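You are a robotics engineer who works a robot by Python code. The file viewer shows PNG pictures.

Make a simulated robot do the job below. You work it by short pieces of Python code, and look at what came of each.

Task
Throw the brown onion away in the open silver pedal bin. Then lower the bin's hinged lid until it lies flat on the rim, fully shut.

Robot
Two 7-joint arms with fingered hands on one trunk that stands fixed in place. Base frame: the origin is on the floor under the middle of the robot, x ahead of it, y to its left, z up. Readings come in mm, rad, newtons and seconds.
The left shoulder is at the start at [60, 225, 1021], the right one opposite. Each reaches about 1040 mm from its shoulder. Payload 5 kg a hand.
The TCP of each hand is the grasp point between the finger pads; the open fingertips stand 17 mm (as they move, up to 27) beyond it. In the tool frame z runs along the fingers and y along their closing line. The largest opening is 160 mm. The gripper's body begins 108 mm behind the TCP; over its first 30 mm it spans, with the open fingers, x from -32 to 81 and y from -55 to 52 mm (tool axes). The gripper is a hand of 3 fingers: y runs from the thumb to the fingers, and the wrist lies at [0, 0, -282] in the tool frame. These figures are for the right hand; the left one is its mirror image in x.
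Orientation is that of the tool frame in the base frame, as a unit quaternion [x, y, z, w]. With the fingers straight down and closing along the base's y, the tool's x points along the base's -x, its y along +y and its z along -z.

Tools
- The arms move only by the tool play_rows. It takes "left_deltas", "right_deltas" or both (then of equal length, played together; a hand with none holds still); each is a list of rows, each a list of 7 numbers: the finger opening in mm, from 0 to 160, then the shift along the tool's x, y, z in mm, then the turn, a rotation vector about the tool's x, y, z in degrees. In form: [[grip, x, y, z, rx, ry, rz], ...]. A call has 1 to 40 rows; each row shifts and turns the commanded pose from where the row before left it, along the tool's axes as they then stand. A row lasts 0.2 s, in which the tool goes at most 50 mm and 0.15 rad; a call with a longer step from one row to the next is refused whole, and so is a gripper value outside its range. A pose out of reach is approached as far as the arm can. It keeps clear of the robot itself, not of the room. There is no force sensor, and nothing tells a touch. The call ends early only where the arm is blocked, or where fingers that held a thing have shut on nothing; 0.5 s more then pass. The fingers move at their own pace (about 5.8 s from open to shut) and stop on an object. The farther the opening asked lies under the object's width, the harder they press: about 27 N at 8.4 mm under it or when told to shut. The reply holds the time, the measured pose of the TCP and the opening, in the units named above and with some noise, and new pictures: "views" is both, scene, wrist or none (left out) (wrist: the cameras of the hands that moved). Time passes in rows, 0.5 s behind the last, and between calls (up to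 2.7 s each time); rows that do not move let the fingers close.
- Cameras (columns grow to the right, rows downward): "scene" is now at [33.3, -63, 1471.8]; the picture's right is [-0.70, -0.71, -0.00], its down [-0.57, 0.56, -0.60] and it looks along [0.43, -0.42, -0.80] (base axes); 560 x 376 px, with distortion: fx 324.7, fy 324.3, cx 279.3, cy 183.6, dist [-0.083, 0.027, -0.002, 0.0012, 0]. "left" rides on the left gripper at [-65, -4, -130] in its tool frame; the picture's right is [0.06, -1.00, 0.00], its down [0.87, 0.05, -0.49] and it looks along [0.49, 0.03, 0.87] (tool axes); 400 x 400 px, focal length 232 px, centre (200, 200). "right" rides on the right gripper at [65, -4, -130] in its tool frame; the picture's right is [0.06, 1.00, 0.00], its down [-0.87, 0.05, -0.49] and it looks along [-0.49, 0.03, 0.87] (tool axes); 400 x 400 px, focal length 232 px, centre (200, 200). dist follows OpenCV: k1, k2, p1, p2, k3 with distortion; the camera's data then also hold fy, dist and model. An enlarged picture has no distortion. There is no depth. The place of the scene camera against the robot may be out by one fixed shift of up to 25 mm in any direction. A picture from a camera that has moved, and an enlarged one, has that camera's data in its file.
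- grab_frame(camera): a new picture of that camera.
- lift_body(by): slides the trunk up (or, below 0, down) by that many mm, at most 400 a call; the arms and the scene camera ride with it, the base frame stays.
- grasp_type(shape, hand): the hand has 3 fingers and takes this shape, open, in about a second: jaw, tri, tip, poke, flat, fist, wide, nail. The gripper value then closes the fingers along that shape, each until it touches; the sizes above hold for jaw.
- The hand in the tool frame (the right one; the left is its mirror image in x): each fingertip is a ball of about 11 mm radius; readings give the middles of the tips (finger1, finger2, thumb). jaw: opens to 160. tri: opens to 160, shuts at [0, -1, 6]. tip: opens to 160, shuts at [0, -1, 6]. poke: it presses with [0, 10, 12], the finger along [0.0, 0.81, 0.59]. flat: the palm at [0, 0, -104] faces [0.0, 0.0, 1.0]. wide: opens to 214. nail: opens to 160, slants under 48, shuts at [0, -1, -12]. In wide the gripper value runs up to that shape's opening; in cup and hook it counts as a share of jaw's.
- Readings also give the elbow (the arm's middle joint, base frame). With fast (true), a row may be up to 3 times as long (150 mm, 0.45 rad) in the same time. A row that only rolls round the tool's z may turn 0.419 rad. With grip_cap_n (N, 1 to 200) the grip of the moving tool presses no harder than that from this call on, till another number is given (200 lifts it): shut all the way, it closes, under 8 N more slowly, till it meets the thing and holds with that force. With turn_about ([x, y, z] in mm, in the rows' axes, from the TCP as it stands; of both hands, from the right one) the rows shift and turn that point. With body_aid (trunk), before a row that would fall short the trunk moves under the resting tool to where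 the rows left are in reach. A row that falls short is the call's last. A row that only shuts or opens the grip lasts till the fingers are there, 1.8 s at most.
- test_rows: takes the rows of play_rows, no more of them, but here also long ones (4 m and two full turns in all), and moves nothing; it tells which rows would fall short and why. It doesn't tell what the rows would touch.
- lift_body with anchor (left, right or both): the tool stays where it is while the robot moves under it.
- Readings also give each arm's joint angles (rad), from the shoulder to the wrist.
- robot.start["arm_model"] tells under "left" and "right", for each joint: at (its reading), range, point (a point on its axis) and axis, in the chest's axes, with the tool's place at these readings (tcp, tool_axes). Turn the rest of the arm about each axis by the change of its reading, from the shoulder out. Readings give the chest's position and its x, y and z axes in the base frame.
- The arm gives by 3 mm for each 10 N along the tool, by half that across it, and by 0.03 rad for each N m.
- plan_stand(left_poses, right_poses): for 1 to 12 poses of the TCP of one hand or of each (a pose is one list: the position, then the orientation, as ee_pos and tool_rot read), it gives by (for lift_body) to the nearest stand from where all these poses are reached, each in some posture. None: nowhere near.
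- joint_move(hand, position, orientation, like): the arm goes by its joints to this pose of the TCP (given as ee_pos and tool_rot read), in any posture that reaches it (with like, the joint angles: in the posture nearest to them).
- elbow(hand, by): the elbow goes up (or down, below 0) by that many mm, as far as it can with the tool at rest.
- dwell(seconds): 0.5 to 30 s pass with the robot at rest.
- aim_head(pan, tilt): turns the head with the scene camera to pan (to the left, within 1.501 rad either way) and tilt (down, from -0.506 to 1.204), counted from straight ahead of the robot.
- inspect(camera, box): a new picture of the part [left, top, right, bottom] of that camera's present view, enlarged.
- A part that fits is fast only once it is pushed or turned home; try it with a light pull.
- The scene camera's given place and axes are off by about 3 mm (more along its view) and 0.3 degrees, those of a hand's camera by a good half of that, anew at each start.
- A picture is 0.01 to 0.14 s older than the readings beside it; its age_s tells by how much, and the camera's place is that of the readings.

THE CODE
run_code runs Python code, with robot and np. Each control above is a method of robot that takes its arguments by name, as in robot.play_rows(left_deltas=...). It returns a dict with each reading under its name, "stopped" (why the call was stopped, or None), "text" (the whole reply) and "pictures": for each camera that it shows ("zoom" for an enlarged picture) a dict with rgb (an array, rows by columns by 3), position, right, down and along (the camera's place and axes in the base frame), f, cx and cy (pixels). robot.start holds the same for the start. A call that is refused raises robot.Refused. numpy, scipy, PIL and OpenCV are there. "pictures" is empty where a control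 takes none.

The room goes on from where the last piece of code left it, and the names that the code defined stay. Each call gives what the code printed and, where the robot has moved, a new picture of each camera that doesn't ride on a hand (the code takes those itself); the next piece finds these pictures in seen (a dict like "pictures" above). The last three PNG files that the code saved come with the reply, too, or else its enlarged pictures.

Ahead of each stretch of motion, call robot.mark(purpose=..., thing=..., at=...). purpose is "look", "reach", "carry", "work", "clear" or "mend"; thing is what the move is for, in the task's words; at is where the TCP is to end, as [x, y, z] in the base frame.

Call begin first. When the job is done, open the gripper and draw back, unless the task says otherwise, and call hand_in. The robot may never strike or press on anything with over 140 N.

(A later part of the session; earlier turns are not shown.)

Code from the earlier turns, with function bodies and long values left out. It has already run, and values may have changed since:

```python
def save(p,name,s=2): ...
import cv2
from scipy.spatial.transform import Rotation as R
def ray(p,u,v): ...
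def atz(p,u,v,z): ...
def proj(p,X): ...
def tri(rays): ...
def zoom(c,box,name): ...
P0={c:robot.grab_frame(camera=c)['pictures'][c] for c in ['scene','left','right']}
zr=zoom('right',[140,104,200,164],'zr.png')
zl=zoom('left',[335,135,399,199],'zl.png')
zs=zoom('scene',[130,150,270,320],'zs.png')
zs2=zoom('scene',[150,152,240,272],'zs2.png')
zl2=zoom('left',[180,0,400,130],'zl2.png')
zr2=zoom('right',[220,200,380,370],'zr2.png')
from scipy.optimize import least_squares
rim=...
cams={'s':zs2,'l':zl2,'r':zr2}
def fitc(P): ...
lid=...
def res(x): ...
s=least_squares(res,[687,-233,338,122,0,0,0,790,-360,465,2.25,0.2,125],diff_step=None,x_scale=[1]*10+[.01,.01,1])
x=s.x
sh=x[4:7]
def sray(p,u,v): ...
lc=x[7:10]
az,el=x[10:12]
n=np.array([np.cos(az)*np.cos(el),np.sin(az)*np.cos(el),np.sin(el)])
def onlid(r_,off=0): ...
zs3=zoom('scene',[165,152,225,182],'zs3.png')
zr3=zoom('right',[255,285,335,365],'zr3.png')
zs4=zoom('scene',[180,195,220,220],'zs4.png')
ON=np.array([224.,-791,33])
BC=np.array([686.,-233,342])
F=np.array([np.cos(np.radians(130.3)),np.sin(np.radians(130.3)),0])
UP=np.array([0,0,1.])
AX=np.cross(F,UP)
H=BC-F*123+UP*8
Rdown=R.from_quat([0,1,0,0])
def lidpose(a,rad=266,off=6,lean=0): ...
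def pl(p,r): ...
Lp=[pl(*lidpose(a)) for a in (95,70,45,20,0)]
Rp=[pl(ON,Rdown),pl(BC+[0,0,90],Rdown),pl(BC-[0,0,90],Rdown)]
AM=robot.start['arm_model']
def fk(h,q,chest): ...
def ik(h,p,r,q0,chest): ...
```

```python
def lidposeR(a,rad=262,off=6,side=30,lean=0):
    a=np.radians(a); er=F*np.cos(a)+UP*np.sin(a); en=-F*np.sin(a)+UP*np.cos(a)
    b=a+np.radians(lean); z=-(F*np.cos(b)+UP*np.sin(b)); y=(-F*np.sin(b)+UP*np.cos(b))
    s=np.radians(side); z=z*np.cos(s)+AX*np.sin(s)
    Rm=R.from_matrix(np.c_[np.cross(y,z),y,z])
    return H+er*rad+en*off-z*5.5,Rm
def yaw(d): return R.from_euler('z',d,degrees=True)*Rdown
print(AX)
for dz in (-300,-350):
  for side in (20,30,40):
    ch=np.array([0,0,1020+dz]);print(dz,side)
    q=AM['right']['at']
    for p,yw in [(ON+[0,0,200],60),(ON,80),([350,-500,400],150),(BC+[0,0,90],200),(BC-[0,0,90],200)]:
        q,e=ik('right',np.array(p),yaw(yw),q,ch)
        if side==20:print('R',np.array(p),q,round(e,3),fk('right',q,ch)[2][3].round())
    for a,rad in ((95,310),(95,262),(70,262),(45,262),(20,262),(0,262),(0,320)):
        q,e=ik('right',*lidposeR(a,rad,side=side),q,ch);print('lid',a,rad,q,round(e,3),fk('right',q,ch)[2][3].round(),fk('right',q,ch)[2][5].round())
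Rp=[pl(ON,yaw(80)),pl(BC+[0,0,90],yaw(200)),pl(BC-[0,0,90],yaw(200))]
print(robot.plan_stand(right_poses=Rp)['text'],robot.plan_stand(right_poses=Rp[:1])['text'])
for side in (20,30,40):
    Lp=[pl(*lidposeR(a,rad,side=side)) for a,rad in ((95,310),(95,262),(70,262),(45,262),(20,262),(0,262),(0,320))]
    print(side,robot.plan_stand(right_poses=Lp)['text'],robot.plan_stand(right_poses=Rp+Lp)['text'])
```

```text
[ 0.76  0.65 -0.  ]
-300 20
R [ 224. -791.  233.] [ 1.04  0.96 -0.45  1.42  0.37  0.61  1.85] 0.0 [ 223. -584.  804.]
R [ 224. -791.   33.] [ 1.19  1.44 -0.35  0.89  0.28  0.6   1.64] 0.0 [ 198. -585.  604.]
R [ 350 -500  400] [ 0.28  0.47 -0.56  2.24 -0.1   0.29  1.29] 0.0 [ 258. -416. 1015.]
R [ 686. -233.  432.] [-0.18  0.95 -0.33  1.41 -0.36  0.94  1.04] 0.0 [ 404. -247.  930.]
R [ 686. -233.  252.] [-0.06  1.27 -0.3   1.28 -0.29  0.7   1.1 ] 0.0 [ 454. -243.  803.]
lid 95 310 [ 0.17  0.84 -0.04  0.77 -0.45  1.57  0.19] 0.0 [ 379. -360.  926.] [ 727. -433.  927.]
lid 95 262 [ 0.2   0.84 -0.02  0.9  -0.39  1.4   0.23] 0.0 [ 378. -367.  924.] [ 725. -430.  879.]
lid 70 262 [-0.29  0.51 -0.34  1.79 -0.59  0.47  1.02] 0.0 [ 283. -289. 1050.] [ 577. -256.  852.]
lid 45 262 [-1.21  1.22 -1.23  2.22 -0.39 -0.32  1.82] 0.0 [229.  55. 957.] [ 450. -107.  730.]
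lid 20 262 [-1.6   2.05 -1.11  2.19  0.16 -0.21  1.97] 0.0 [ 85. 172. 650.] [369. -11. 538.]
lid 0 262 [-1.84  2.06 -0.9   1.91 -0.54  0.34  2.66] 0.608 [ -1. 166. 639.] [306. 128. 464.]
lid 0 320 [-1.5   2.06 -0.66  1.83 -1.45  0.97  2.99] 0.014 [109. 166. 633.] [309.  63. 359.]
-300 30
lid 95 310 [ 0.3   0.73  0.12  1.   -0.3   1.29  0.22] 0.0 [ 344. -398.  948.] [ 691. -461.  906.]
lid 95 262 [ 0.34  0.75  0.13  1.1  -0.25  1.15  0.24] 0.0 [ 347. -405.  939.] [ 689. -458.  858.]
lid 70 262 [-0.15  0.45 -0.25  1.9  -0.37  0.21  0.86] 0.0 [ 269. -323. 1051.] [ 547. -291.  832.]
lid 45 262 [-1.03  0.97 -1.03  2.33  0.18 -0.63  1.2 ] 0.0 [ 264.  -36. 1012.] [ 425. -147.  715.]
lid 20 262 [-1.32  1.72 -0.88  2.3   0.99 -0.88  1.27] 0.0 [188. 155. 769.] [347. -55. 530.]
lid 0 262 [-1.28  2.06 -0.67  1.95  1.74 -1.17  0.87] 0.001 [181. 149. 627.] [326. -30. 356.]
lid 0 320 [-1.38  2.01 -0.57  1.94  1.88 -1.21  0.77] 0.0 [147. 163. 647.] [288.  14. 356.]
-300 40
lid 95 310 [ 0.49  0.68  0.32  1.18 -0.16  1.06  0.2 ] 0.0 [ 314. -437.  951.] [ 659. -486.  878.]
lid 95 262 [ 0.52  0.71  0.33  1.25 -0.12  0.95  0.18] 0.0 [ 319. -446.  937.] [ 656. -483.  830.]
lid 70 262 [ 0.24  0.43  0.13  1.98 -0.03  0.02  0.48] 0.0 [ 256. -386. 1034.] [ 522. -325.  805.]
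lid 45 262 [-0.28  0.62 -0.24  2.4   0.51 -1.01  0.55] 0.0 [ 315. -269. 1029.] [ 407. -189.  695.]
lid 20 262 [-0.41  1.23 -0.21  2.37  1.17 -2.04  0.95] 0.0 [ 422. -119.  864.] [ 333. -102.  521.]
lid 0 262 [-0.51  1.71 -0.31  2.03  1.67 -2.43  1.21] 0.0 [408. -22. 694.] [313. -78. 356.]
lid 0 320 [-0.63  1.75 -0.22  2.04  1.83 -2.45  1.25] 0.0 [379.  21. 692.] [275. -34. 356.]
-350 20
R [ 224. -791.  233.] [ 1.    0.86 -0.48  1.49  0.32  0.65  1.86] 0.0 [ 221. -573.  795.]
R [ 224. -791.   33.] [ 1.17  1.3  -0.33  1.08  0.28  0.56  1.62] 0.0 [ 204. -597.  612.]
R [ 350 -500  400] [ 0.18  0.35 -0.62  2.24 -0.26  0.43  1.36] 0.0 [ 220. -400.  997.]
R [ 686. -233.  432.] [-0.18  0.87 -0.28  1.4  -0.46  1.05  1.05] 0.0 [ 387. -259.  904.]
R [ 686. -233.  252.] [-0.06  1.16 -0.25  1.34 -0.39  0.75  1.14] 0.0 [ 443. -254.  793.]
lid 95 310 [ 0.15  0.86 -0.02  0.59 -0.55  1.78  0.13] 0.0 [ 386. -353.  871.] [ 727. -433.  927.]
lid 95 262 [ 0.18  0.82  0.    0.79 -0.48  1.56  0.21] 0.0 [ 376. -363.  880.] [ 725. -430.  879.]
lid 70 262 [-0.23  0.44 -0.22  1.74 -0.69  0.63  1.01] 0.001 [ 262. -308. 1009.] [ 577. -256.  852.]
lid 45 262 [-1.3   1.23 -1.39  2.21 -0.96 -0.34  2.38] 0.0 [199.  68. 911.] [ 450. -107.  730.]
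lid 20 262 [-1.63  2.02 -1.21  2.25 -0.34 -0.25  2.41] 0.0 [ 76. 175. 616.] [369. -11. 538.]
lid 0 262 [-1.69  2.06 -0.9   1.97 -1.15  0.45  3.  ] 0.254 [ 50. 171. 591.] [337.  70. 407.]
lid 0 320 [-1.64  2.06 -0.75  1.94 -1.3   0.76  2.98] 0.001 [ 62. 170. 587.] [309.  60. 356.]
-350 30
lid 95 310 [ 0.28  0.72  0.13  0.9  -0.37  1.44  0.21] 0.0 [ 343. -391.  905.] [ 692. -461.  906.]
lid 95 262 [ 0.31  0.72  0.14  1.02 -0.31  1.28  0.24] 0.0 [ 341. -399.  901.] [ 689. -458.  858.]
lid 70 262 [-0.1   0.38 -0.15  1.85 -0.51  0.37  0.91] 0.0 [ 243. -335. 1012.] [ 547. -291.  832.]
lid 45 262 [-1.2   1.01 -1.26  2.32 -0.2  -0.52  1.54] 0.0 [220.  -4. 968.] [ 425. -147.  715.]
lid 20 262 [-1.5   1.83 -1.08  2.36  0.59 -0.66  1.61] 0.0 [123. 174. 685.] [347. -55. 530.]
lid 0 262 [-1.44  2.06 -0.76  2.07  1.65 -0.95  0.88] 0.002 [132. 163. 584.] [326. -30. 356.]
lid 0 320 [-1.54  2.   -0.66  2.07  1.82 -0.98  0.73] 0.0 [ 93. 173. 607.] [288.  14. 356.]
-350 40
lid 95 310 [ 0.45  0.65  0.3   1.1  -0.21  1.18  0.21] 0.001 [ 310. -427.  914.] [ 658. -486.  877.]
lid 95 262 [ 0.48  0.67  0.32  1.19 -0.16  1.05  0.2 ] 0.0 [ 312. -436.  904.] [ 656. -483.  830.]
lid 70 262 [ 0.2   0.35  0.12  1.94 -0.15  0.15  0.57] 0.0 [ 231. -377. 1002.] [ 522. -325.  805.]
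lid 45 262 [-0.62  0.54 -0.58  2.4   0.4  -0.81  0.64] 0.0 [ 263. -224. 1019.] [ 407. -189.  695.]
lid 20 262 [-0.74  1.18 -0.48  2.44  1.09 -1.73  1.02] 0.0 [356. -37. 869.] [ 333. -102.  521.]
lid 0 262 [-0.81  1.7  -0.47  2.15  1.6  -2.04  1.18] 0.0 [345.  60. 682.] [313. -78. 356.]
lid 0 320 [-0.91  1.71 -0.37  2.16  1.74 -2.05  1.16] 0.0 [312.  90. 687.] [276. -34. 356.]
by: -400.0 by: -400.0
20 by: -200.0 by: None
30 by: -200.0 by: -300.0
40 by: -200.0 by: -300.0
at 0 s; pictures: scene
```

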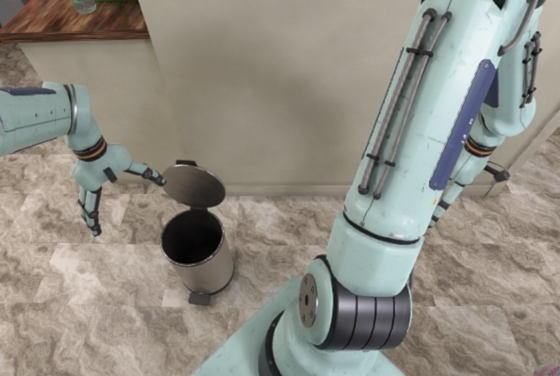

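```python
for dz in (-320,):
  for side in (50,60,70):
    ch=np.array([0,0,1020+dz]);print(dz,side)
    q=AM['right']['at']
    for p,yw in [(ON+[0,0,200],60),(ON,80),([350,-500,400],150),(BC+[0,0,90],200),(BC-[0,0,90],200),(BC+[0,0,90],200)]:
        q,e=ik('right',np.array(p),yaw(yw),q,ch)
    for a,rad in ((95,310),(95,262),(80,262),(70,262),(55,262),(45,262),(30,262),(20,262),(10,262),(0,262),(0,320)):
        q,e=ik('right',*lidposeR(a,rad,side=side),q,ch);print('lid',a,rad,q,round(e,3),fk('right',q,ch)[2][3].round(),fk('right',q,ch)[2][5].round())
    Lp=[pl(*lidposeR(a,rad,side=side)) for a,rad in ((95,310),(95,262),(70,262),(45,262),(20,262),(0,262),(0,320))]
    print(side,robot.plan_stand(right_poses=Lp)['text'],robot.plan_stand(right_poses=Rp+Lp)['text'])
```

```text
-320 50
lid 95 310 [0.59 0.64 0.38 1.29 0.1  0.94 0.03] 0.0 [ 291. -456.  937.] [ 630. -507.  842.]
lid 95 262 [ 0.63  0.68  0.4   1.35  0.14  0.84 -0.01] 0.0 [ 296. -467.  920.] [ 627. -503.  794.]
lid 80 262 [ 0.7   0.52  0.55  1.79  0.33  0.31 -0.08] 0.0 [ 247. -462.  968.] [ 552. -414.  791.]
lid 70 262 [ 0.79  0.5   0.72  2.03  0.41 -0.07 -0.11] 0.0 [ 231. -470.  971.] [ 503. -357.  772.]
lid 55 262 [ 0.78  0.58  0.79  2.31  0.44 -0.68 -0.02] 0.0 [ 252. -476.  951.] [ 435. -277.  719.]
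lid 45 262 [ 0.68  0.71  0.73  2.43  0.5  -1.13  0.03] 0.0 [ 298. -472.  913.] [ 396. -231.  670.]
lid 30 262 [ 0.57  1.04  0.6   2.49  0.57 -1.81  0.07] 0.0 [ 378. -451.  803.] [ 350. -176.  579.]
lid 20 262 [ 0.55  1.28  0.5   2.43  0.55 -2.16  0.07] 0.0 [ 406. -432.  711.] [ 328. -151.  508.]
lid 10 262 [ 0.56  1.48  0.4   2.31  0.48 -2.39  0.06] 0.0 [ 411. -413.  633.] [ 314. -134.  434.]
lid 0 262 [ 0.55  1.63  0.3   2.13  0.4  -2.51  0.05] 0.001 [ 405. -392.  575.] [ 309. -128.  356.]
lid 0 320 [ 0.58  1.77  0.37  2.16  0.43 -2.65 -0.01] 0.0 [ 391. -374.  524.] [271. -84. 356.]
50 by: -200.0 by: -400.0
-320 60
lid 95 310 [ 0.81  0.68  0.64  1.39  0.22  0.79 -0.09] 0.0 [ 268. -498.  911.] [ 605. -522.  801.]
lid 95 262 [ 0.85  0.75  0.66  1.44  0.25  0.7  -0.15] 0.0 [ 273. -511.  888.] [ 603. -519.  754.]
lid 80 262 [ 1.02  0.67  0.9   1.83  0.42  0.22 -0.31] 0.001 [ 228. -527.  908.] [ 534. -439.  751.]
lid 70 262 [ 1.12  0.73  1.08  2.05  0.44 -0.14 -0.35] 0.0 [ 213. -548.  887.] [ 490. -386.  733.]
lid 55 262 [ 1.13  0.88  1.13  2.31  0.37 -0.67 -0.33] 0.0 [ 227. -566.  835.] [ 429. -314.  686.]
lid 45 262 [ 1.07  1.    1.05  2.42  0.31 -1.01 -0.33] 0.001 [ 257. -565.  789.] [ 393. -272.  641.]
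lid 30 262 [ 0.98  1.25  0.85  2.48  0.16 -1.45 -0.41] 0.0 [ 301. -548.  691.] [ 351. -222.  558.]
lid 20 262 [ 0.94  1.41  0.69  2.42 -0.   -1.64 -0.48] 0.0 [ 315. -528.  627.] [ 331. -199.  494.]
lid 10 262 [ 0.91  1.54  0.55  2.31 -0.17 -1.75 -0.52] 0.001 [ 322. -506.  577.] [ 318. -184.  427.]
lid 0 262 [ 0.89  1.64  0.43  2.15 -0.32 -1.83 -0.54] 0.0 [ 324. -484.  538.] [ 313. -178.  356.]
lid 0 320 [ 0.88  1.76  0.43  2.19 -0.3  -1.94 -0.62] 0.0 [ 319. -458.  497.] [ 276. -134.  356.]
60 by: -200.0 by: -400.0
-320 70
lid 95 310 [ 1.03  0.81  0.93  1.47  0.25  0.65 -0.18] 0.0 [ 246. -545.  859.] [ 587. -533.  756.]
lid 95 262 [ 1.05  0.89  0.94  1.5   0.25  0.59 -0.24] 0.0 [ 250. -557.  828.] [ 584. -530.  708.]
lid 80 262 [ 1.2   0.9   1.14  1.85  0.32  0.18 -0.39] 0.0 [ 210. -579.  822.] [ 523. -458.  706.]
lid 70 262 [ 1.27  0.97  1.24  2.04  0.3  -0.1  -0.44] 0.0 [ 196. -592.  796.] [ 484. -412.  691.]
lid 55 262 [ 1.28  1.11  1.24  2.27  0.19 -0.5  -0.51] 0.0 [ 198. -601.  742.] [ 429. -348.  649.]
lid 45 262 [ 1.26  1.21  1.16  2.37  0.09 -0.74 -0.57] 0.0 [ 210. -599.  697.] [ 398. -310.  609.]
lid 30 262 [ 1.23  1.4   0.97  2.41 -0.14 -1.   -0.71] 0.0 [ 225. -584.  619.] [ 360. -266.  535.]
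lid 20 262 [ 1.22  1.52  0.83  2.37 -0.34 -1.1  -0.79] 0.0 [ 226. -568.  570.] [ 342. -245.  479.]
lid 10 262 [ 1.21  1.61  0.71  2.27 -0.56 -1.15 -0.84] 0.0 [ 225. -552.  531.] [ 331. -232.  419.]
lid 0 262 [ 1.2   1.69  0.61  2.13 -0.76 -1.19 -0.84] 0.0 [ 225. -535.  501.] [ 327. -227.  356.]
lid 0 320 [ 1.19  1.79  0.56  2.2  -0.73 -1.29 -0.95] 0.0 [ 221. -513.  468.] [ 289. -182.  356.]
70 by: -200.0 by: -400.0
at 0 s; pictures: scene
```

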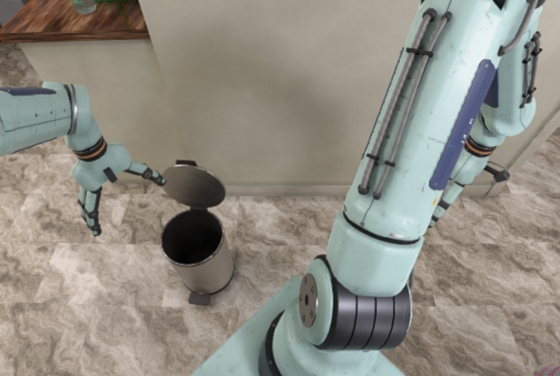

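```python
robot.mark(purpose="look",thing="silver pedal bin",at=[70,-686,783])
r=robot.aim_head(pan=-0.25,tilt=0.85)
save(r['pictures']['scene'],'s1.png')
S1=r['pictures']['scene']
```

```text
at 1 s; pictures: scene, s1.png
```

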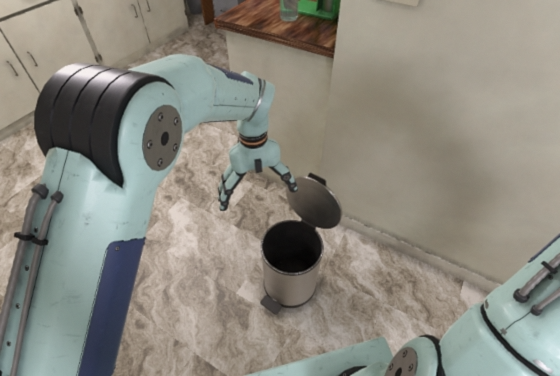

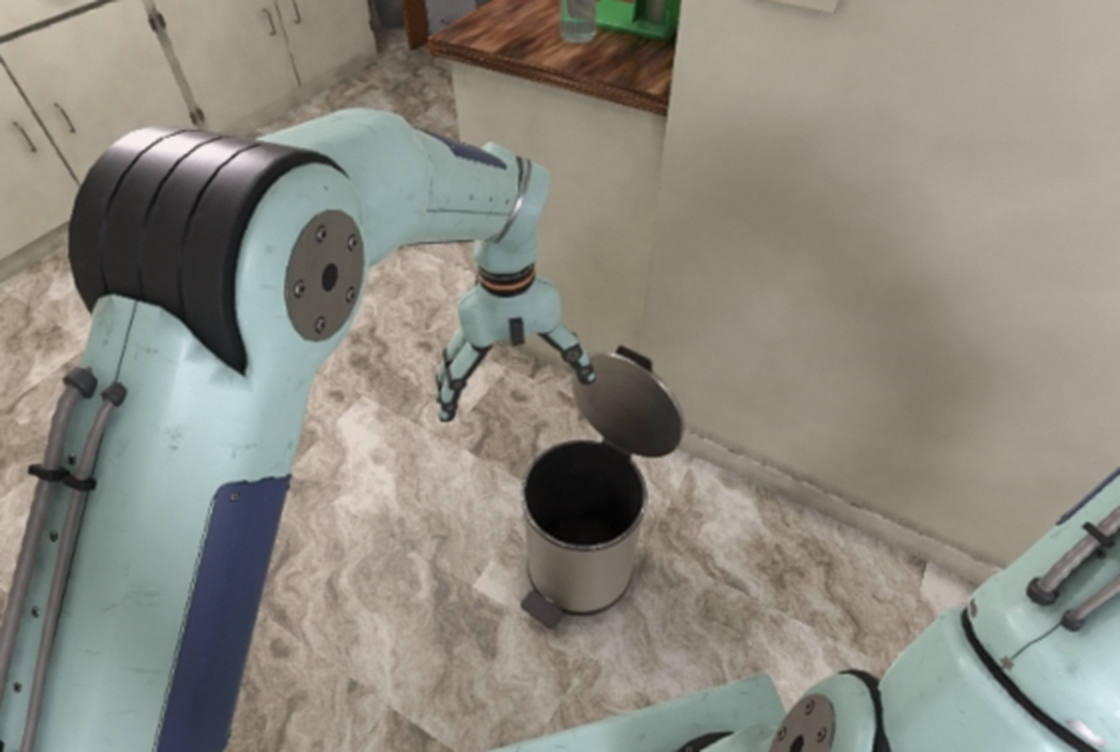

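```python
zs5=zoom('scene',[290,165,345,200],'zs5.png')
robot.mark(purpose="reach",thing="brown onion",at=[224,-791,33])
st=robot.lift_body(by=-330)
print(st['text'])
P1={c:robot.grab_frame(camera=c)['pictures'][c] for c in ['scene','left','right']}
for c in P1: save(P1[c],c+'.png')
```

```text
zs5.png (375, 560, 3) {'position': array([  61.9,  -23.9, 1479. ]), 'right': array([-0.25, -0.97, -0.  ]), 'down': array([-0.73,  0.19, -0.66]), 'along': array([ 0.64, -0.16, -0.75]), 'f': 3294.1, 'cx': -108.3, 'cy': 198.4, 'age_s': 0.02}
t: 5.8
left_ee_pos: [584.7, -103.8, 496.8]
left_tool_rot: [0.0, 1.0, 0.0, 0.0]
left_grip_width: 160.0
left_shape: jaw
left_fingertips: [[-14.9, 91.1, 6.3], [14.4, 91.1, 6.2], [-0.5, -92.3, 5.2]]
left_joint angles: [-0.799, 0.997, -0.377, 1.417, -0.279, 1.117, 1.81]
left_elbow: [316.9, 53.9, 953.7]
right_ee_pos: [70.2, -685.3, 453.8]
right_tool_rot: [0.001, 1.0, 0.0, 0.0]
right_grip_width: 159.7
right_shape: jaw
right_fingertips: [[14.8, 90.1, 6.8], [-15.3, 90.7, 7.4], [-0.3, -91.8, 5.1]]
right_joint angles: [0.719, 0.307, -0.977, 2.042, 0.298, 0.717, 2.545]
right_elbow: [149.2, -461.9, 1003.4]
trunk travel left (down, up): [-79.0, 511.0]
chest position: [-0.1, -0.6, 691.6]
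chest axes: [[1.0, 0.0, -0.0001], [0.0, 1.0, 0.0004], [0.0001, -0.0004, 1.0]]
head pan, tilt: [-0.251, 0.85]
at 6 s; pictures: scene, scene.png, left.png, right.png
```

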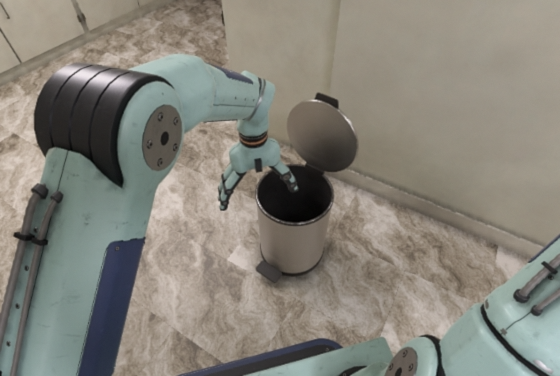

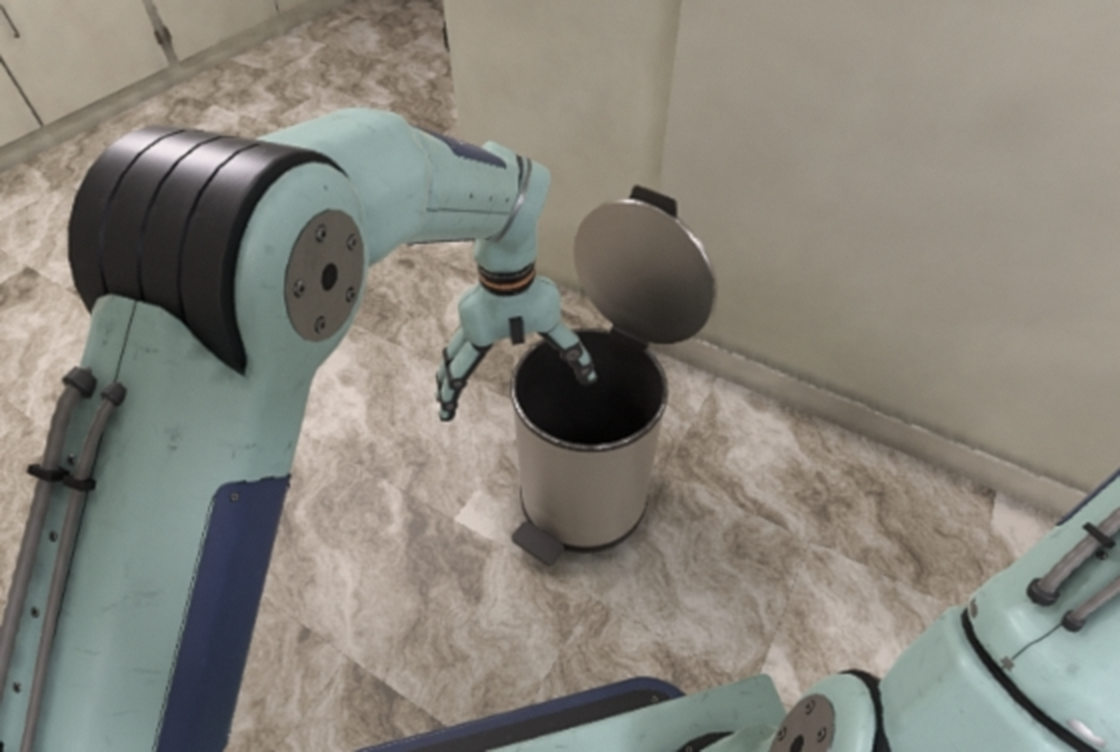

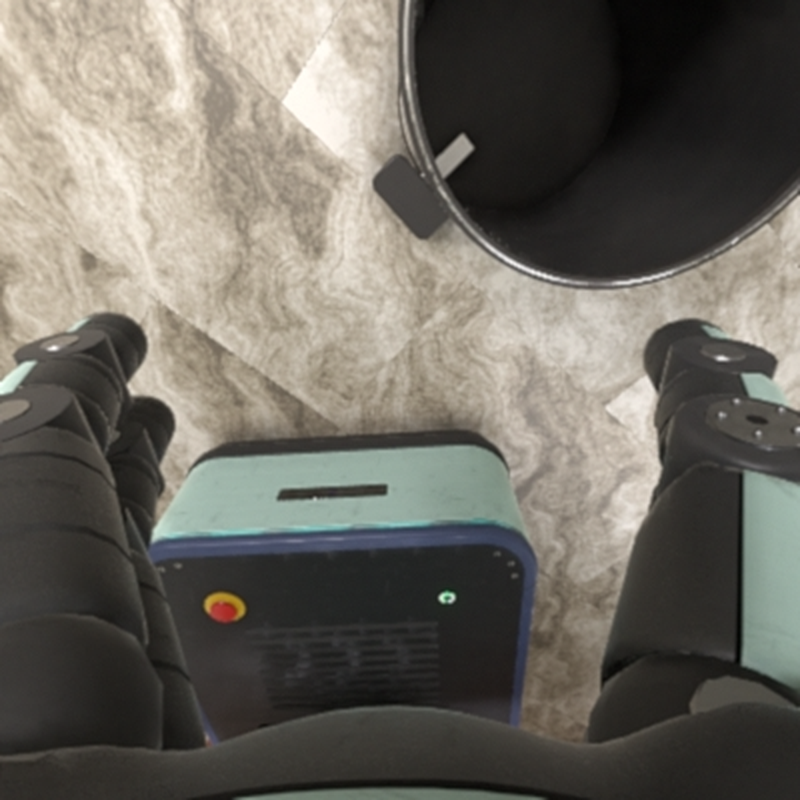

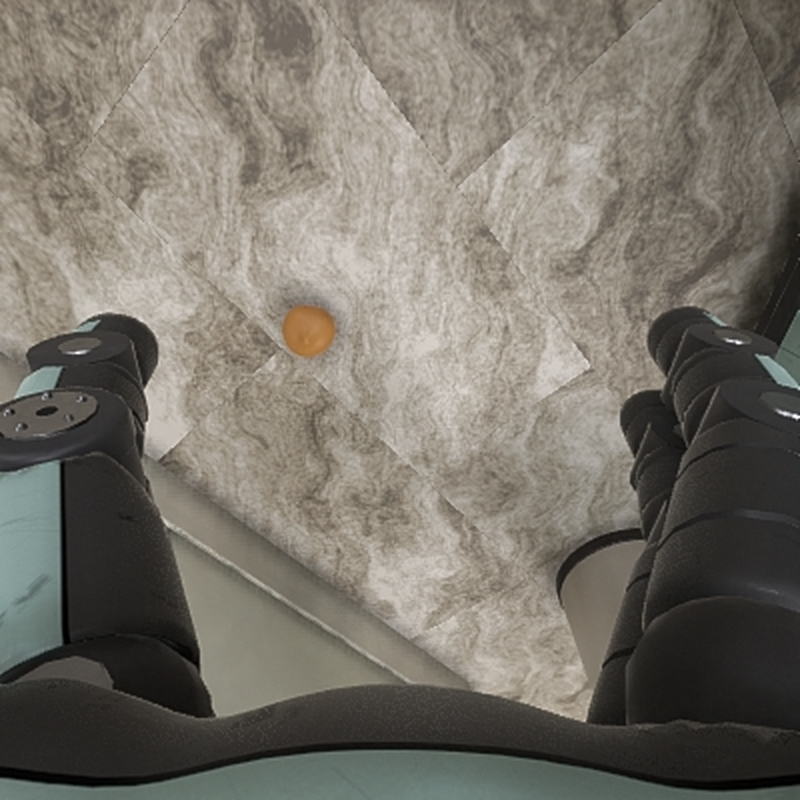

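```python
from scipy.spatial.transform import Slerp
from scipy.interpolate import BSpline
zr4=zoom('right',[124,135,184,195],'zr4.png')
def onion_px(p):
    hsv=cv2.cvtColor(p['rgb'],cv2.COLOR_RGB2HSV);m=((hsv[...,1]>110)&(hsv[...,0]>6)&(hsv[...,0]<24)&(hsv[...,2]>50)).astype(np.uint8)
    cs,_=cv2.findContours(m,cv2.RETR_EXTERNAL,cv2.CHAIN_APPROX_NONE);c=max(cs,key=cv2.contourArea)[:,0]+0.5
    D=np.array([ray(p,*q)[1] for q in c]);w=np.linalg.lstsq(D,np.ones(len(D)),rcond=None)[0];d=w/np.linalg.norm(w)
    return (np.array(p['position']),d),np.arccos(D@d)
(r1,a1),(r2,a2)=onion_px(zr),onion_px(zr4)
X,e=tri([r1,r2]);print(X,e,2*np.linalg.norm(X-r2[0])*np.sin([a2.min(),a2.mean(),a2.max()]))
ON=r2[0]+r2[1]*(30-r2[0][2])/r2[1][2];print(ON)
def cur(h): return np.array(st[h+'_ee_pos']),R.from_quat(st[h+'_tool_rot'])
def spline(ctrl):
    ctrl=np.array(ctrl,float);k=min(3,len(ctrl)-1);n=len(ctrl)
    t=np.r_[[0]*k,np.linspace(0,1,n-k+1),[1]*k];b=BSpline(t,ctrl,k)
    u=np.linspace(0,1,600);P=b(u);L=np.r_[0,np.cumsum(np.linalg.norm(np.diff(P,axis=0),axis=1))]
    return lambda s:b(np.interp(s*L[-1],L,u))
def prof(n,ramp=3):
    v=np.minimum(1,np.minimum((np.arange(n)+1)/(ramp+1),(n-np.arange(n))/(ramp+1)));return np.clip(np.cumsum(v)/v.sum(),0,1)
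def torows(p,r,poses,grips):
    rows=[]
    grips=np.broadcast_to(grips,len(poses))
    for (p2,r2),g in zip(poses,grips):
        rows.append([float(g)]+list(map(float,r.inv().apply(p2-p)))+list(map(float,np.degrees((r.inv()*r2).as_rotvec()))));p,r=p2,r2
    a=np.array(rows);print('rows',len(rows),'max step',np.linalg.norm(a[:,1:4],axis=1).max().round(1),np.radians(np.linalg.norm(a[:,4:],axis=1).max()).round(3))
    return rows
def sl(r0,r1): 
    S=Slerp([0,1],R.concatenate([r0,r1]));return lambda s:S(float(np.clip(s,0,1)))
p0,r0=cur('right');n=16
sp=spline([p0,[ON[0],ON[1],300],[ON[0],ON[1],125]]);ro=sl(r0,yaw(100))
rr=torows(p0,r0,[(sp(s),ro(s)) for s in prof(n)],100)
pl0,rl0=cur('left');spl=spline([pl0,[500,170,560]])
lr=torows(pl0,rl0,[(spl(s),rl0) for s in prof(n)],160)
print(robot.test_rows(left_deltas=lr,right_deltas=rr)['text'])
```

```text
zr4.png (400, 400, 3) {'position': array([   3.4, -689.7,  585. ]), 'right': array([-0.06,  1.  , -0.  ]), 'down': array([0.87, 0.06, 0.49]), 'along': array([ 0.49,  0.03, -0.87]), 'f': 1543.2, 'cx': 506.7, 'cy': 433.3, 'age_s': 0.024}
[ 224.24 -791.89   29.51] [np.float64(0.5281898885614437), np.float64(0.5281898885614292)] [62.5  65.52 68.21]
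[ 223.82 -792.28   30.  ]
rows 16 max step 30.1 0.134
rows 16 max step 22.6 0.0
every row is in reach
left fingertips at the last pose, as now bent (base frame): [[515.0, 262.0, 553.0], [485.0, 262.0, 553.0], [500.0, 79.0, 554.0]]
right fingertips at the last pose, as now bent (base frame): [[138.0, -822.0, 118.0], [132.0, -793.0, 118.0], [314.0, -776.0, 120.0]]
at 6 s; pictures: scene, zr4.png
```

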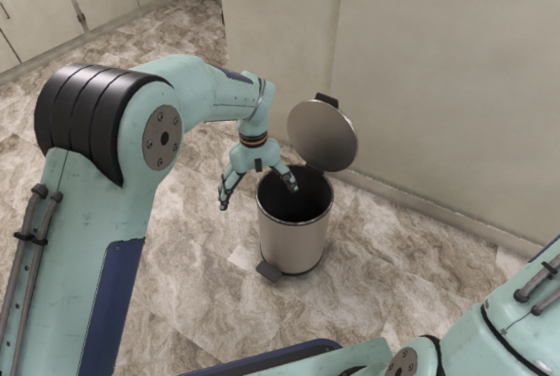

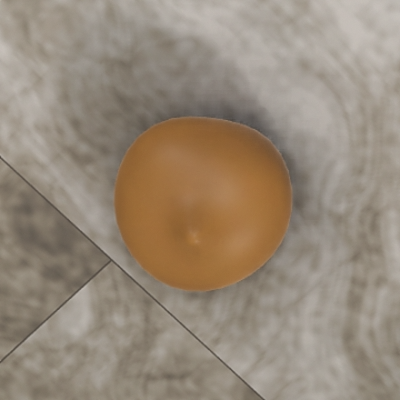

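```python
robot.mark(purpose="reach",thing="brown onion",at=[224,-792,33])
st=robot.play_rows(left_deltas=lr,right_deltas=rr,views='wrist')
print(st['text']);p=st['pictures']['right'];save(p,'right.png')
r3,a3=onion_px(p);X,e=tri([r1,r2,r3]);print(X,e,2*np.linalg.norm(X-r3[0])*np.sin([a3.min(),a3.mean(),a3.max()]))
```

```text
t: 9.4
left_ee_pos: [499.5, 170.2, 558.5]
left_tool_rot: [0.0, 1.0, 0.0, 0.0]
left_grip_width: 160.0
left_shape: jaw
left_fingertips: [[-14.9, 91.1, 6.3], [14.4, 91.1, 6.2], [-0.5, -92.3, 5.2]]
left_joint angles: [-0.688, 0.435, -0.569, 2.026, -0.41, 0.939, 1.593]
left_elbow: [224.9, 240.9, 1057.4]
right_ee_pos: [224.8, -792.0, 123.4]
right_tool_rot: [0.768, -0.641, 0.002, 0.001]
right_grip_width: 98.3
right_shape: jaw
right_fingertips: [[15.2, 59.6, 6.4], [-14.8, 59.8, 6.2], [0.0, -62.0, 5.1]]
right_joint angles: [1.173, 1.108, -0.257, 1.269, 0.145, 0.525, 1.346]
right_elbow: [194.9, -603.1, 706.0]
left joints allow a turn about the tool's z of: [5.061, -3.665]
right joints allow a turn about the tool's z of: [2.269, -5.061]
trunk travel left (down, up): [-79.0, 511.0]
chest position: [-0.1, -0.5, 691.3]
chest axes: [[1.0, 0.0, -0.0001], [0.0, 1.0, 0.0001], [0.0001, -0.0001, 1.0]]
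head pan, tilt: [-0.251, 0.85]
[ 225.99 -793.07   23.38] [np.float64(0.9396817325114044), np.float64(0.5876386986772714), np.float64(0.6878939082632715)] [62.58 65.58 69.23]
at 9 s; pictures: scene, right.png
```

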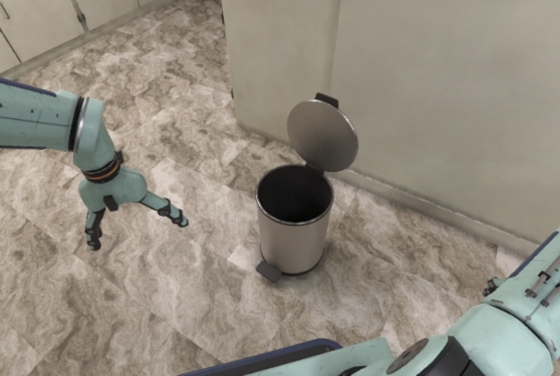

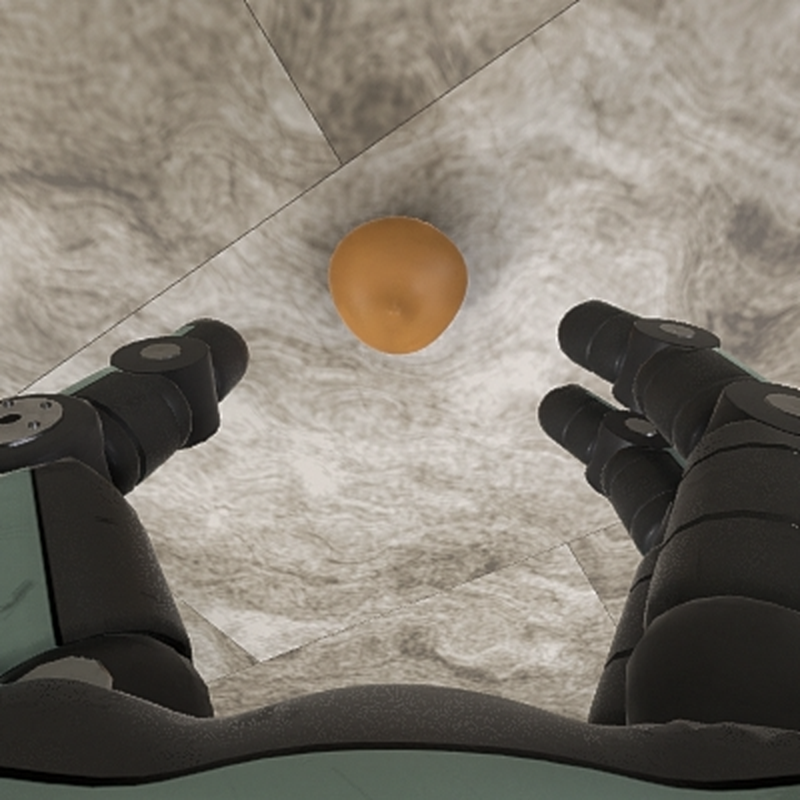

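```python
print(tri([ray(zr,128,250),ray(zr4,111,262),ray(p,171,81.5),ray(zl,244,153)]))
p0,r0=cur('right');G=np.array([226,-793,27.])
sp=spline([p0,G]);ro=sl(r0,yaw(100))
rr=torows(p0,r0,[(sp(s),ro(s)) for s in prof(6,2)],90)
rr+=[[90,0,0,0,0,0,0]][:0]+[[50,0,0,0,0,0,0]]
robot.mark(purpose="reach",thing="brown onion",at=list(G))
st=robot.play_rows(right_deltas=rr,grip_cap_n=16,views='wrist')
print(st['text']);save(st['pictures']['right'],'right.png')
```

```text
(array([ 265.03, -837.93,   -1.32]), [np.float64(2.109282929653108), np.float64(1.3720580578044004), np.float64(1.8331493095923443), np.float64(1.7647636558365667)])
rows 6 max step 24.1 0.002
t: 12.5
left_ee_pos: [499.6, 169.9, 558.6]
left_tool_rot: [0.0, 1.0, 0.0, 0.0]
left_grip_width: 160.0
left_shape: jaw
left_fingertips: [[-14.9, 91.1, 6.3], [14.4, 91.1, 6.2], [-0.5, -92.3, 5.2]]
left_joint angles: [-0.689, 0.436, -0.569, 2.025, -0.41, 0.939, 1.595]
left_elbow: [224.9, 240.9, 1057.4]
right_ee_pos: [226.3, -791.7, 27.5]
right_tool_rot: [0.765, -0.644, -0.003, 0.0]
right_grip_width: 54.8
right_shape: jaw
right_fingertips: [[14.8, 36.5, 6.1], [-15.0, 36.6, 6.1], [-0.6, -37.5, 3.7]]
right_joint angles: [1.204, 1.367, -0.272, 0.972, 0.159, 0.578, 1.36]
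right_elbow: [193.5, -594.4, 606.7]
right joints allow a turn about the tool's z of: [2.094, -5.061]
trunk travel left (down, up): [-79.0, 511.0]
chest position: [-0.2, -0.5, 691.3]
chest axes: [[1.0, 0.0, -0.0001], [0.0, 1.0, 0.0002], [0.0001, -0.0002, 1.0]]
head pan, tilt: [-0.251, 0.85]
at 13 s; pictures: scene, right.png
```

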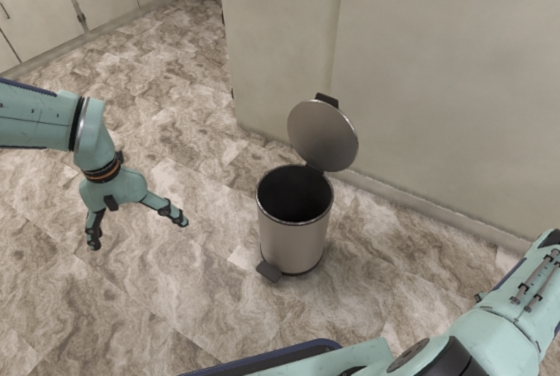

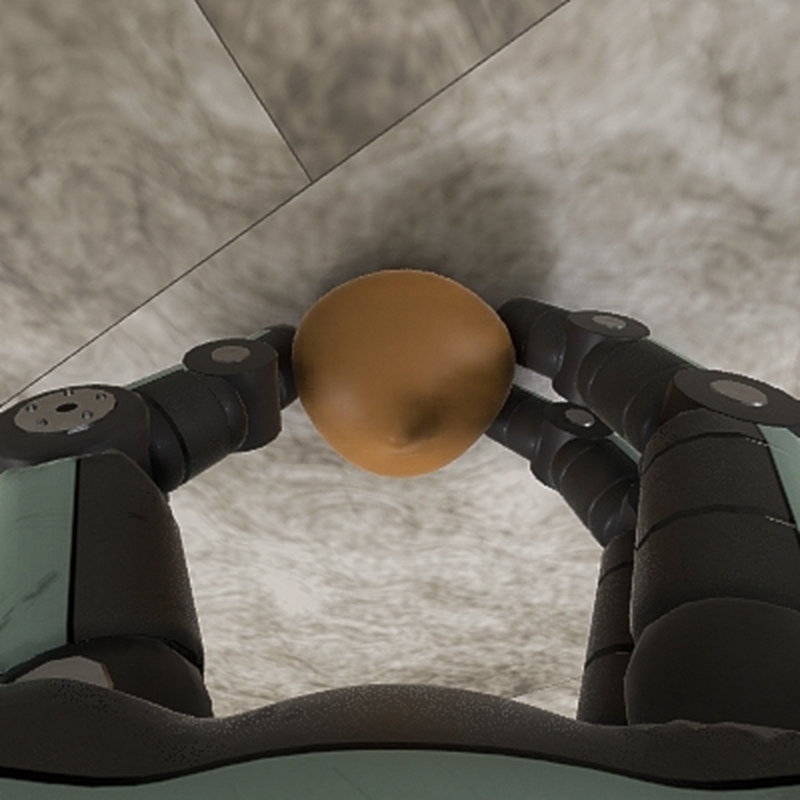

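```python
zs6=zoom('scene',[280,85,370,180],'zs6.png');zs7=zoom('scene',[250,155,340,232],'zs7.png');zs8=zoom('scene',[305,87,350,117],'zs8.png')
p0,r0=cur('right');D=BC+F*10;D[2]=420
sp=spline([p0,p0+[0,0,200],[300,-620,430],[480,-300,445],D]);ro=sl(r0,yaw(215));n=27
ps=[(sp(s),ro((s-0.05)/0.95)) for s in prof(n,4)]
print(np.array([q[0] for q in ps]).round()[::2])
rr=torows(p0,r0,ps,45)
t=robot.test_rows(right_deltas=rr)['text'];print(t)
if t.startswith('every row'):
    robot.mark(purpose="carry",thing="brown onion",at=[float(D[0]),float(D[1]),250.])
    st=robot.play_rows(right_deltas=rr,views='wrist')
    print(st['text']);W1=st['pictures']['right'];save(W1,'right.png')
```

```text
zs6.png (375, 560, 3) {'position': array([  61.9,  -23.8, 1149. ]), 'right': array([-0.25, -0.97, -0.  ]), 'down': array([-0.73,  0.19, -0.66]), 'along': array([ 0.64, -0.16, -0.75]), 'f': 1266.4, 'cx': 99.6, 'cy': 389.2, 'age_s': 0.024}
zs7.png (375, 560, 3) {'position': array([  61.9,  -23.8, 1149. ]), 'right': array([-0.25, -0.97, -0.  ]), 'down': array([-0.73,  0.19, -0.66]), 'along': array([ 0.64, -0.16, -0.75]), 'f': 1574.7, 'cx': 203.4, 'cy': 139.1, 'age_s': 0.024}
zs8.png (375, 560, 3) {'position': array([  61.9,  -23.8, 1149. ]), 'right': array([-0.25, -0.97, -0.  ]), 'down': array([-0.73,  0.19, -0.66]), 'along': array([ 0.64, -0.16, -0.75]), 'f': 3975.4, 'cx': -314.3, 'cy': 1193.7, 'age_s': 0.024}
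[[ 226. -792.   36.]
 [ 227. -790.   78.]
 [ 232. -778.  154.]
 [ 245. -749.  233.]
 [ 267. -703.  300.]
 [ 297. -642.  351.]
 [ 332. -573.  387.]
 [ 371. -502.  411.]
 [ 416. -431.  426.]
 [ 470. -366.  433.]
 [ 532. -308.  433.]
 [ 603. -261.  428.]
 [ 656. -235.  423.]
 [ 680. -225.  420.]]
rows 27 max step 42.5 0.092
every row is in reach
right fingertips at the last pose, as now bent (base frame): [[710.0, -248.0, 416.0], [686.0, -265.0, 416.0], [655.0, -195.0, 418.0]]
t: 18.5
left_ee_pos: [499.7, 170.0, 558.4]
left_tool_rot: [0.0, 1.0, 0.0, 0.0]
left_grip_width: 160.0
left_shape: jaw
left_fingertips: [[-14.9, 91.1, 6.3], [14.4, 91.1, 6.2], [-0.5, -92.3, 5.2]]
left_joint angles: [-0.689, 0.436, -0.569, 2.025, -0.41, 0.939, 1.595]
left_elbow: [224.9, 240.9, 1057.4]
right_ee_pos: [675.6, -225.4, 421.6]
right_tool_rot: [0.954, 0.3, 0.001, 0.002]
right_grip_width: 53.8
right_shape: jaw
right_fingertips: [[14.8, 36.5, 6.1], [-15.0, 36.6, 6.1], [-0.6, -37.5, 3.7]]
right_joint angles: [-0.077, 0.876, -0.112, 1.461, -0.621, 0.979, 0.953]
right_elbow: [392.5, -282.7, 911.5]
right joints allow a turn about the tool's z of: [3.665, -4.189]
trunk travel left (down, up): [-79.0, 511.0]
chest position: [-0.1, -0.4, 691.4]
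chest axes: [[1.0, 0.0, -0.0002], [0.0, 1.0, 0.0], [0.0002, 0.0, 1.0]]
head pan, tilt: [-0.251, 0.85]
at 18 s; pictures: scene, zs7.png, zs8.png, right.png
```

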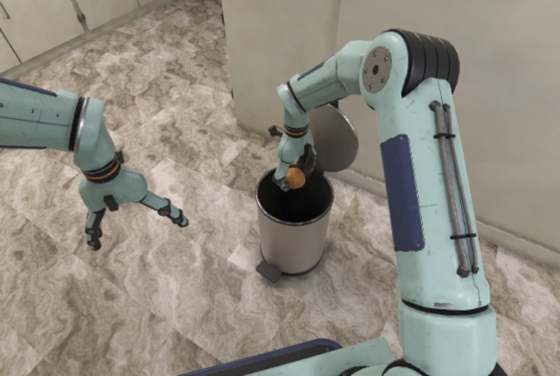

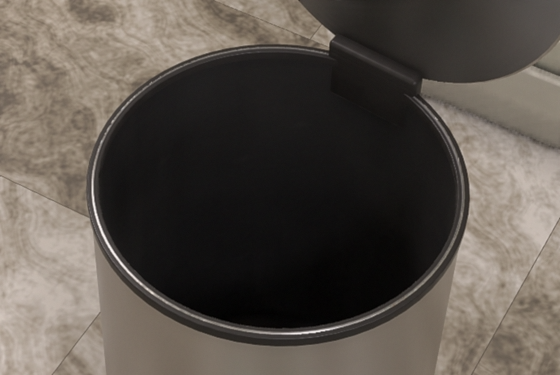

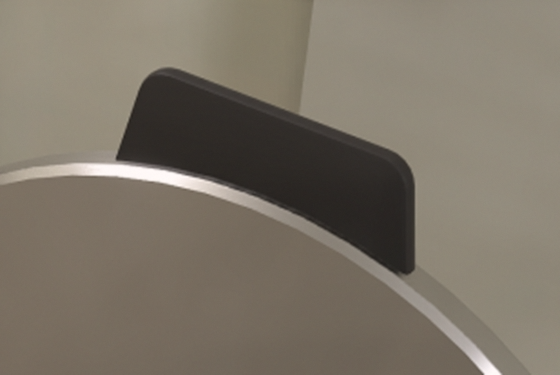

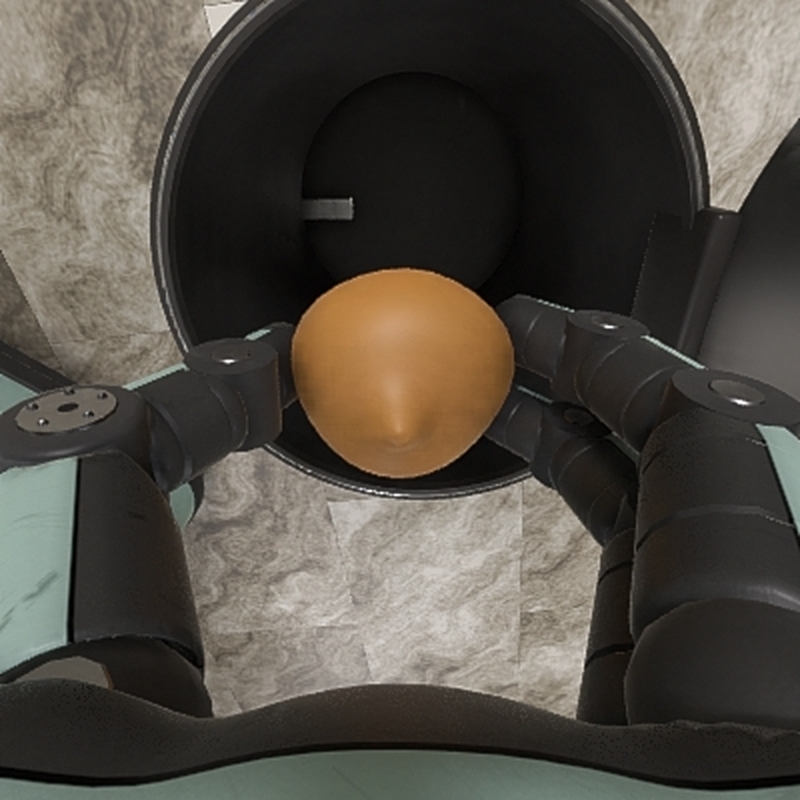

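```python
zw1=zoom('right',[290,80,400,190],'zw1.png')
p0,r0=cur('right');D2=np.array([680,-228,245.])
sp=spline([p0,D2])
rr=torows(p0,r0,[(sp(s),r0) for s in prof(7,2)],45)
robot.mark(purpose="carry",thing="brown onion",at=list(D2))
st=robot.play_rows(right_deltas=rr);print(st['stopped'],st['right_ee_pos'],st['right_grip_width'])
if not st['stopped']:
    robot.mark(purpose="clear",thing="brown onion",at=list(D2))
    st=robot.play_rows(right_deltas=[[82,0,0,0,0,0,0]],views='wrist')
    print(st['text']);W2=st['pictures']['right'];save(W2,'right.png')
```

```text
zw1.png (400, 400, 3) {'position': array([ 724.8, -184.6,  551.7]), 'right': array([ 0.62, -0.78,  0.  ]), 'down': array([-0.68, -0.54,  0.49]), 'along': array([-0.38, -0.31, -0.87]), 'f': 841.7, 'cx': -327.3, 'cy': 436.4, 'age_s': 0.046}
rows 7 max step 35.3 0.0
None [681.6, -228.7, 245.0] 53.8
t: 21.9
left_ee_pos: [499.7, 170.0, 558.4]
left_tool_rot: [0.0, 1.0, 0.0, 0.0]
left_grip_width: 160.0
left_shape: jaw
left_fingertips: [[-14.9, 91.1, 6.3], [14.4, 91.1, 6.2], [-0.5, -92.3, 5.2]]
left_joint angles: [-0.689, 0.436, -0.569, 2.025, -0.408, 0.937, 1.595]
left_elbow: [228.2, 239.7, 1057.5]
right_ee_pos: [681.5, -228.6, 244.8]
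right_tool_rot: [0.954, 0.3, 0.002, 0.003]
right_grip_width: 80.3
right_shape: jaw
right_fingertips: [[14.4, 50.5, 6.3], [-14.4, 50.9, 6.0], [0.4, -52.1, 4.6]]
right_joint angles: [0.024, 1.196, -0.12, 1.339, -0.606, 0.724, 1.051]
right_elbow: [450.3, -276.2, 789.5]
right joints allow a turn about the tool's z of: [3.142, -4.363]
trunk travel left (down, up): [-79.0, 511.0]
chest position: [-0.1, -0.4, 691.7]
chest axes: [[1.0, 0.0, -0.0001], [0.0, 1.0, 0.0], [0.0001, 0.0, 1.0]]
head pan, tilt: [-0.251, 0.85]
at 22 s; pictures: scene, zw1.png, right.png
```

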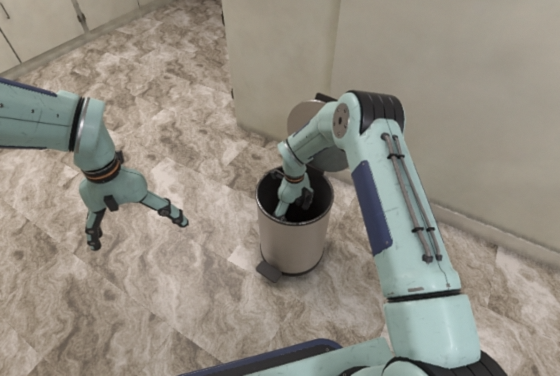

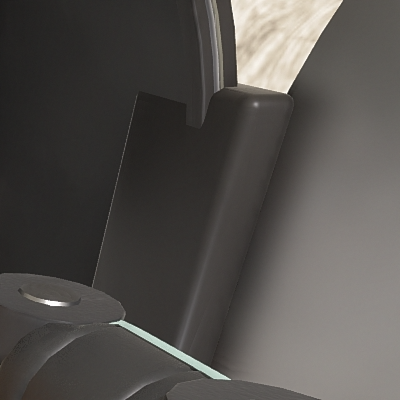

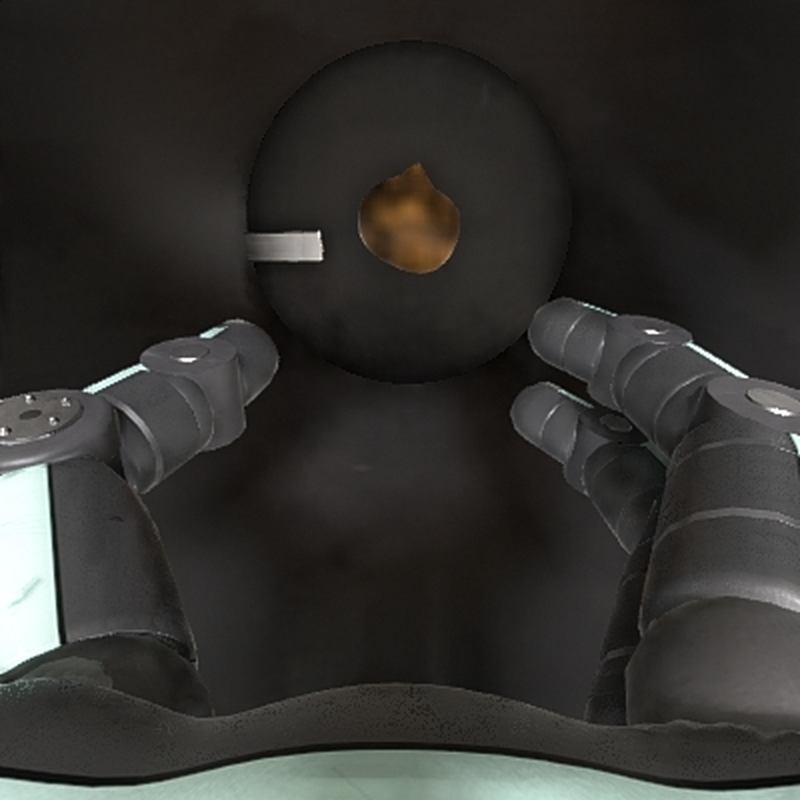

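```python
rimpts=[(zs2,1,np.array(rim['s'])/2),(zl2,0,np.array(rim['l'])/2),(zr2,0,np.array(rim['r'])/2),
(W1,0,np.array([(243,14),(205,60),(175,125),(160,200),(160,270),(178,335),(290,467),(350,489),(410,494),(480,487),(700,195),(684,120),(650,55),(612,12)])/2),
(P1['left'],0,np.array([(408,10),(406,70),(418,140),(450,205),(500,254),(560,281),(620,283),(690,264),(750,228),(795,185)])/2),
(zs7,1,np.array([(93,195),(100,155),(130,105),(180,68),(250,49),(320,52),(430,108),(455,150),(463,195),(452,245),(410,295),(360,321),(300,333),(240,330),(180,311),(130,275),(102,233)]))]
def circres(cam,C,pts):
    uv=proj(cam,C);out=[]
    for q in pts:
        d=uv-q;i=np.argmin((d**2).sum(1))%(len(C)-1);tt=uv[i+1]-uv[i];tt/=np.linalg.norm(tt)
        dist=np.linalg.norm(C[i]-cam['position']);out.append((d[i,0]*tt[1]-d[i,1]*tt[0])*((C[i]-cam['position'])@cam['along'])/cam['f']/(1+dist/400))
    return out
t=np.linspace(0,2*np.pi,1441);U=np.c_[np.cos(t),np.sin(t),0*t]
def res2(x):
    out=[]
    for cam,sc,pts in rimpts: out+=circres(cam,x[:3]+x[3]*U-sc*x[4:7],pts)
    return np.r_[out,x[4:7]/20]
s=least_squares(res2,[686,-233,342,121,0,0,0]);print(s.x,np.std(s.fun));sh=s.x[4:7]
print('hinge corner L front top',tri([ray(zw1,256,103),sray(zs4,293/2,387/2),sray(zs7,333,43)]))
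print('hinge corner R',tri([ray(zr3,257/2,178/2),sray(zs4,740/2,431/2),sray(zs7,412,85)]))
for z in (350,355):
    a,b=atz(zw1,256,103,z),atz(zw1,183,360,z);print(a,b,np.degrees(np.arctan2(*(a-b)[1::-1])),atz(zw1,294,100,z))
print('tab corners',tri([sray(zs3,210/2,250/2),sray(zs8,150,72)]),tri([sray(zs3,552/2,270/2),sray(zs8,402,170)]))
for q in [(153,68),(405,163),(407,274),(117,159)]:
    print(q,[(lambda X:np.array([(X-H)@F,(X-H)@AX,X[2]]))(onlid(sray(zs8,*q),o)).round(1) for o in (0,4)])
print('lid edge',(onlid(sray(zs8,265,195),3)))
save(zs6,'zs6.png');
```

```text
[ 684.12 -232.75  343.19  119.89    2.03    0.65  -22.45] 0.47734962479970655
hinge corner L front top (array([ 782.93, -300.35,  356.1 ]), [np.float64(1.1585090588298255), np.float64(1.1423293060688637), np.float64(0.7127386663990017)])
hinge corner R (array([ 734.63, -342.2 ,  353.69]), [np.float64(3.3830588645493562), np.float64(2.799788321669284), np.float64(1.9200134791317995)])
[ 785.62 -305.09  350.  ] [ 737.64 -346.34  350.  ] 40.6887526883611 [ 791.32 -311.23  350.  ]
[ 784.11 -302.1   355.  ] [ 737.32 -342.33  355.  ] 40.688752688361085 [ 789.67 -308.09  355.  ]
tab corners (array([ 795.96, -320.22,  619.36]), [np.float64(1.0475430567531256), np.float64(1.047543056753388)]) (array([ 750.03, -363.32,  616.4 ]), [np.float64(0.9217433509210065), np.float64(0.9217433509211314)])
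Traceback (most recent call last):
  File "code16", line 24, in <module>
    print(q,[(lambda X:np.array([(X-H)@F,(X-H)@AX,X[2]]))(onlid(sray(zs8,*q),o)).round(1) for o in (0,4)])
                                                          ~~~~~^^^^^^^^^^^^^^^^
  File "code5", line 29, in onlid
    o,d=r_;return o+d*((lc-n*off-o)@n)/(d@n)
                       ~~~~~~~~~~~~^~
ValueError: matmul: Input operand 1 does not have enough dimensions (has 0, gufunc core with signature (n?,k),(k,m?)->(n?,m?) requires 1)
at 22 s; pictures: none, as the robot has not moved
```

```python
save(zs6,'zs6.png');save(zs8,'zs8.png');save(zs7,'zs7.png')
```

```text
at 22 s; pictures: zs6.png, zs8.png, zs7.png
```

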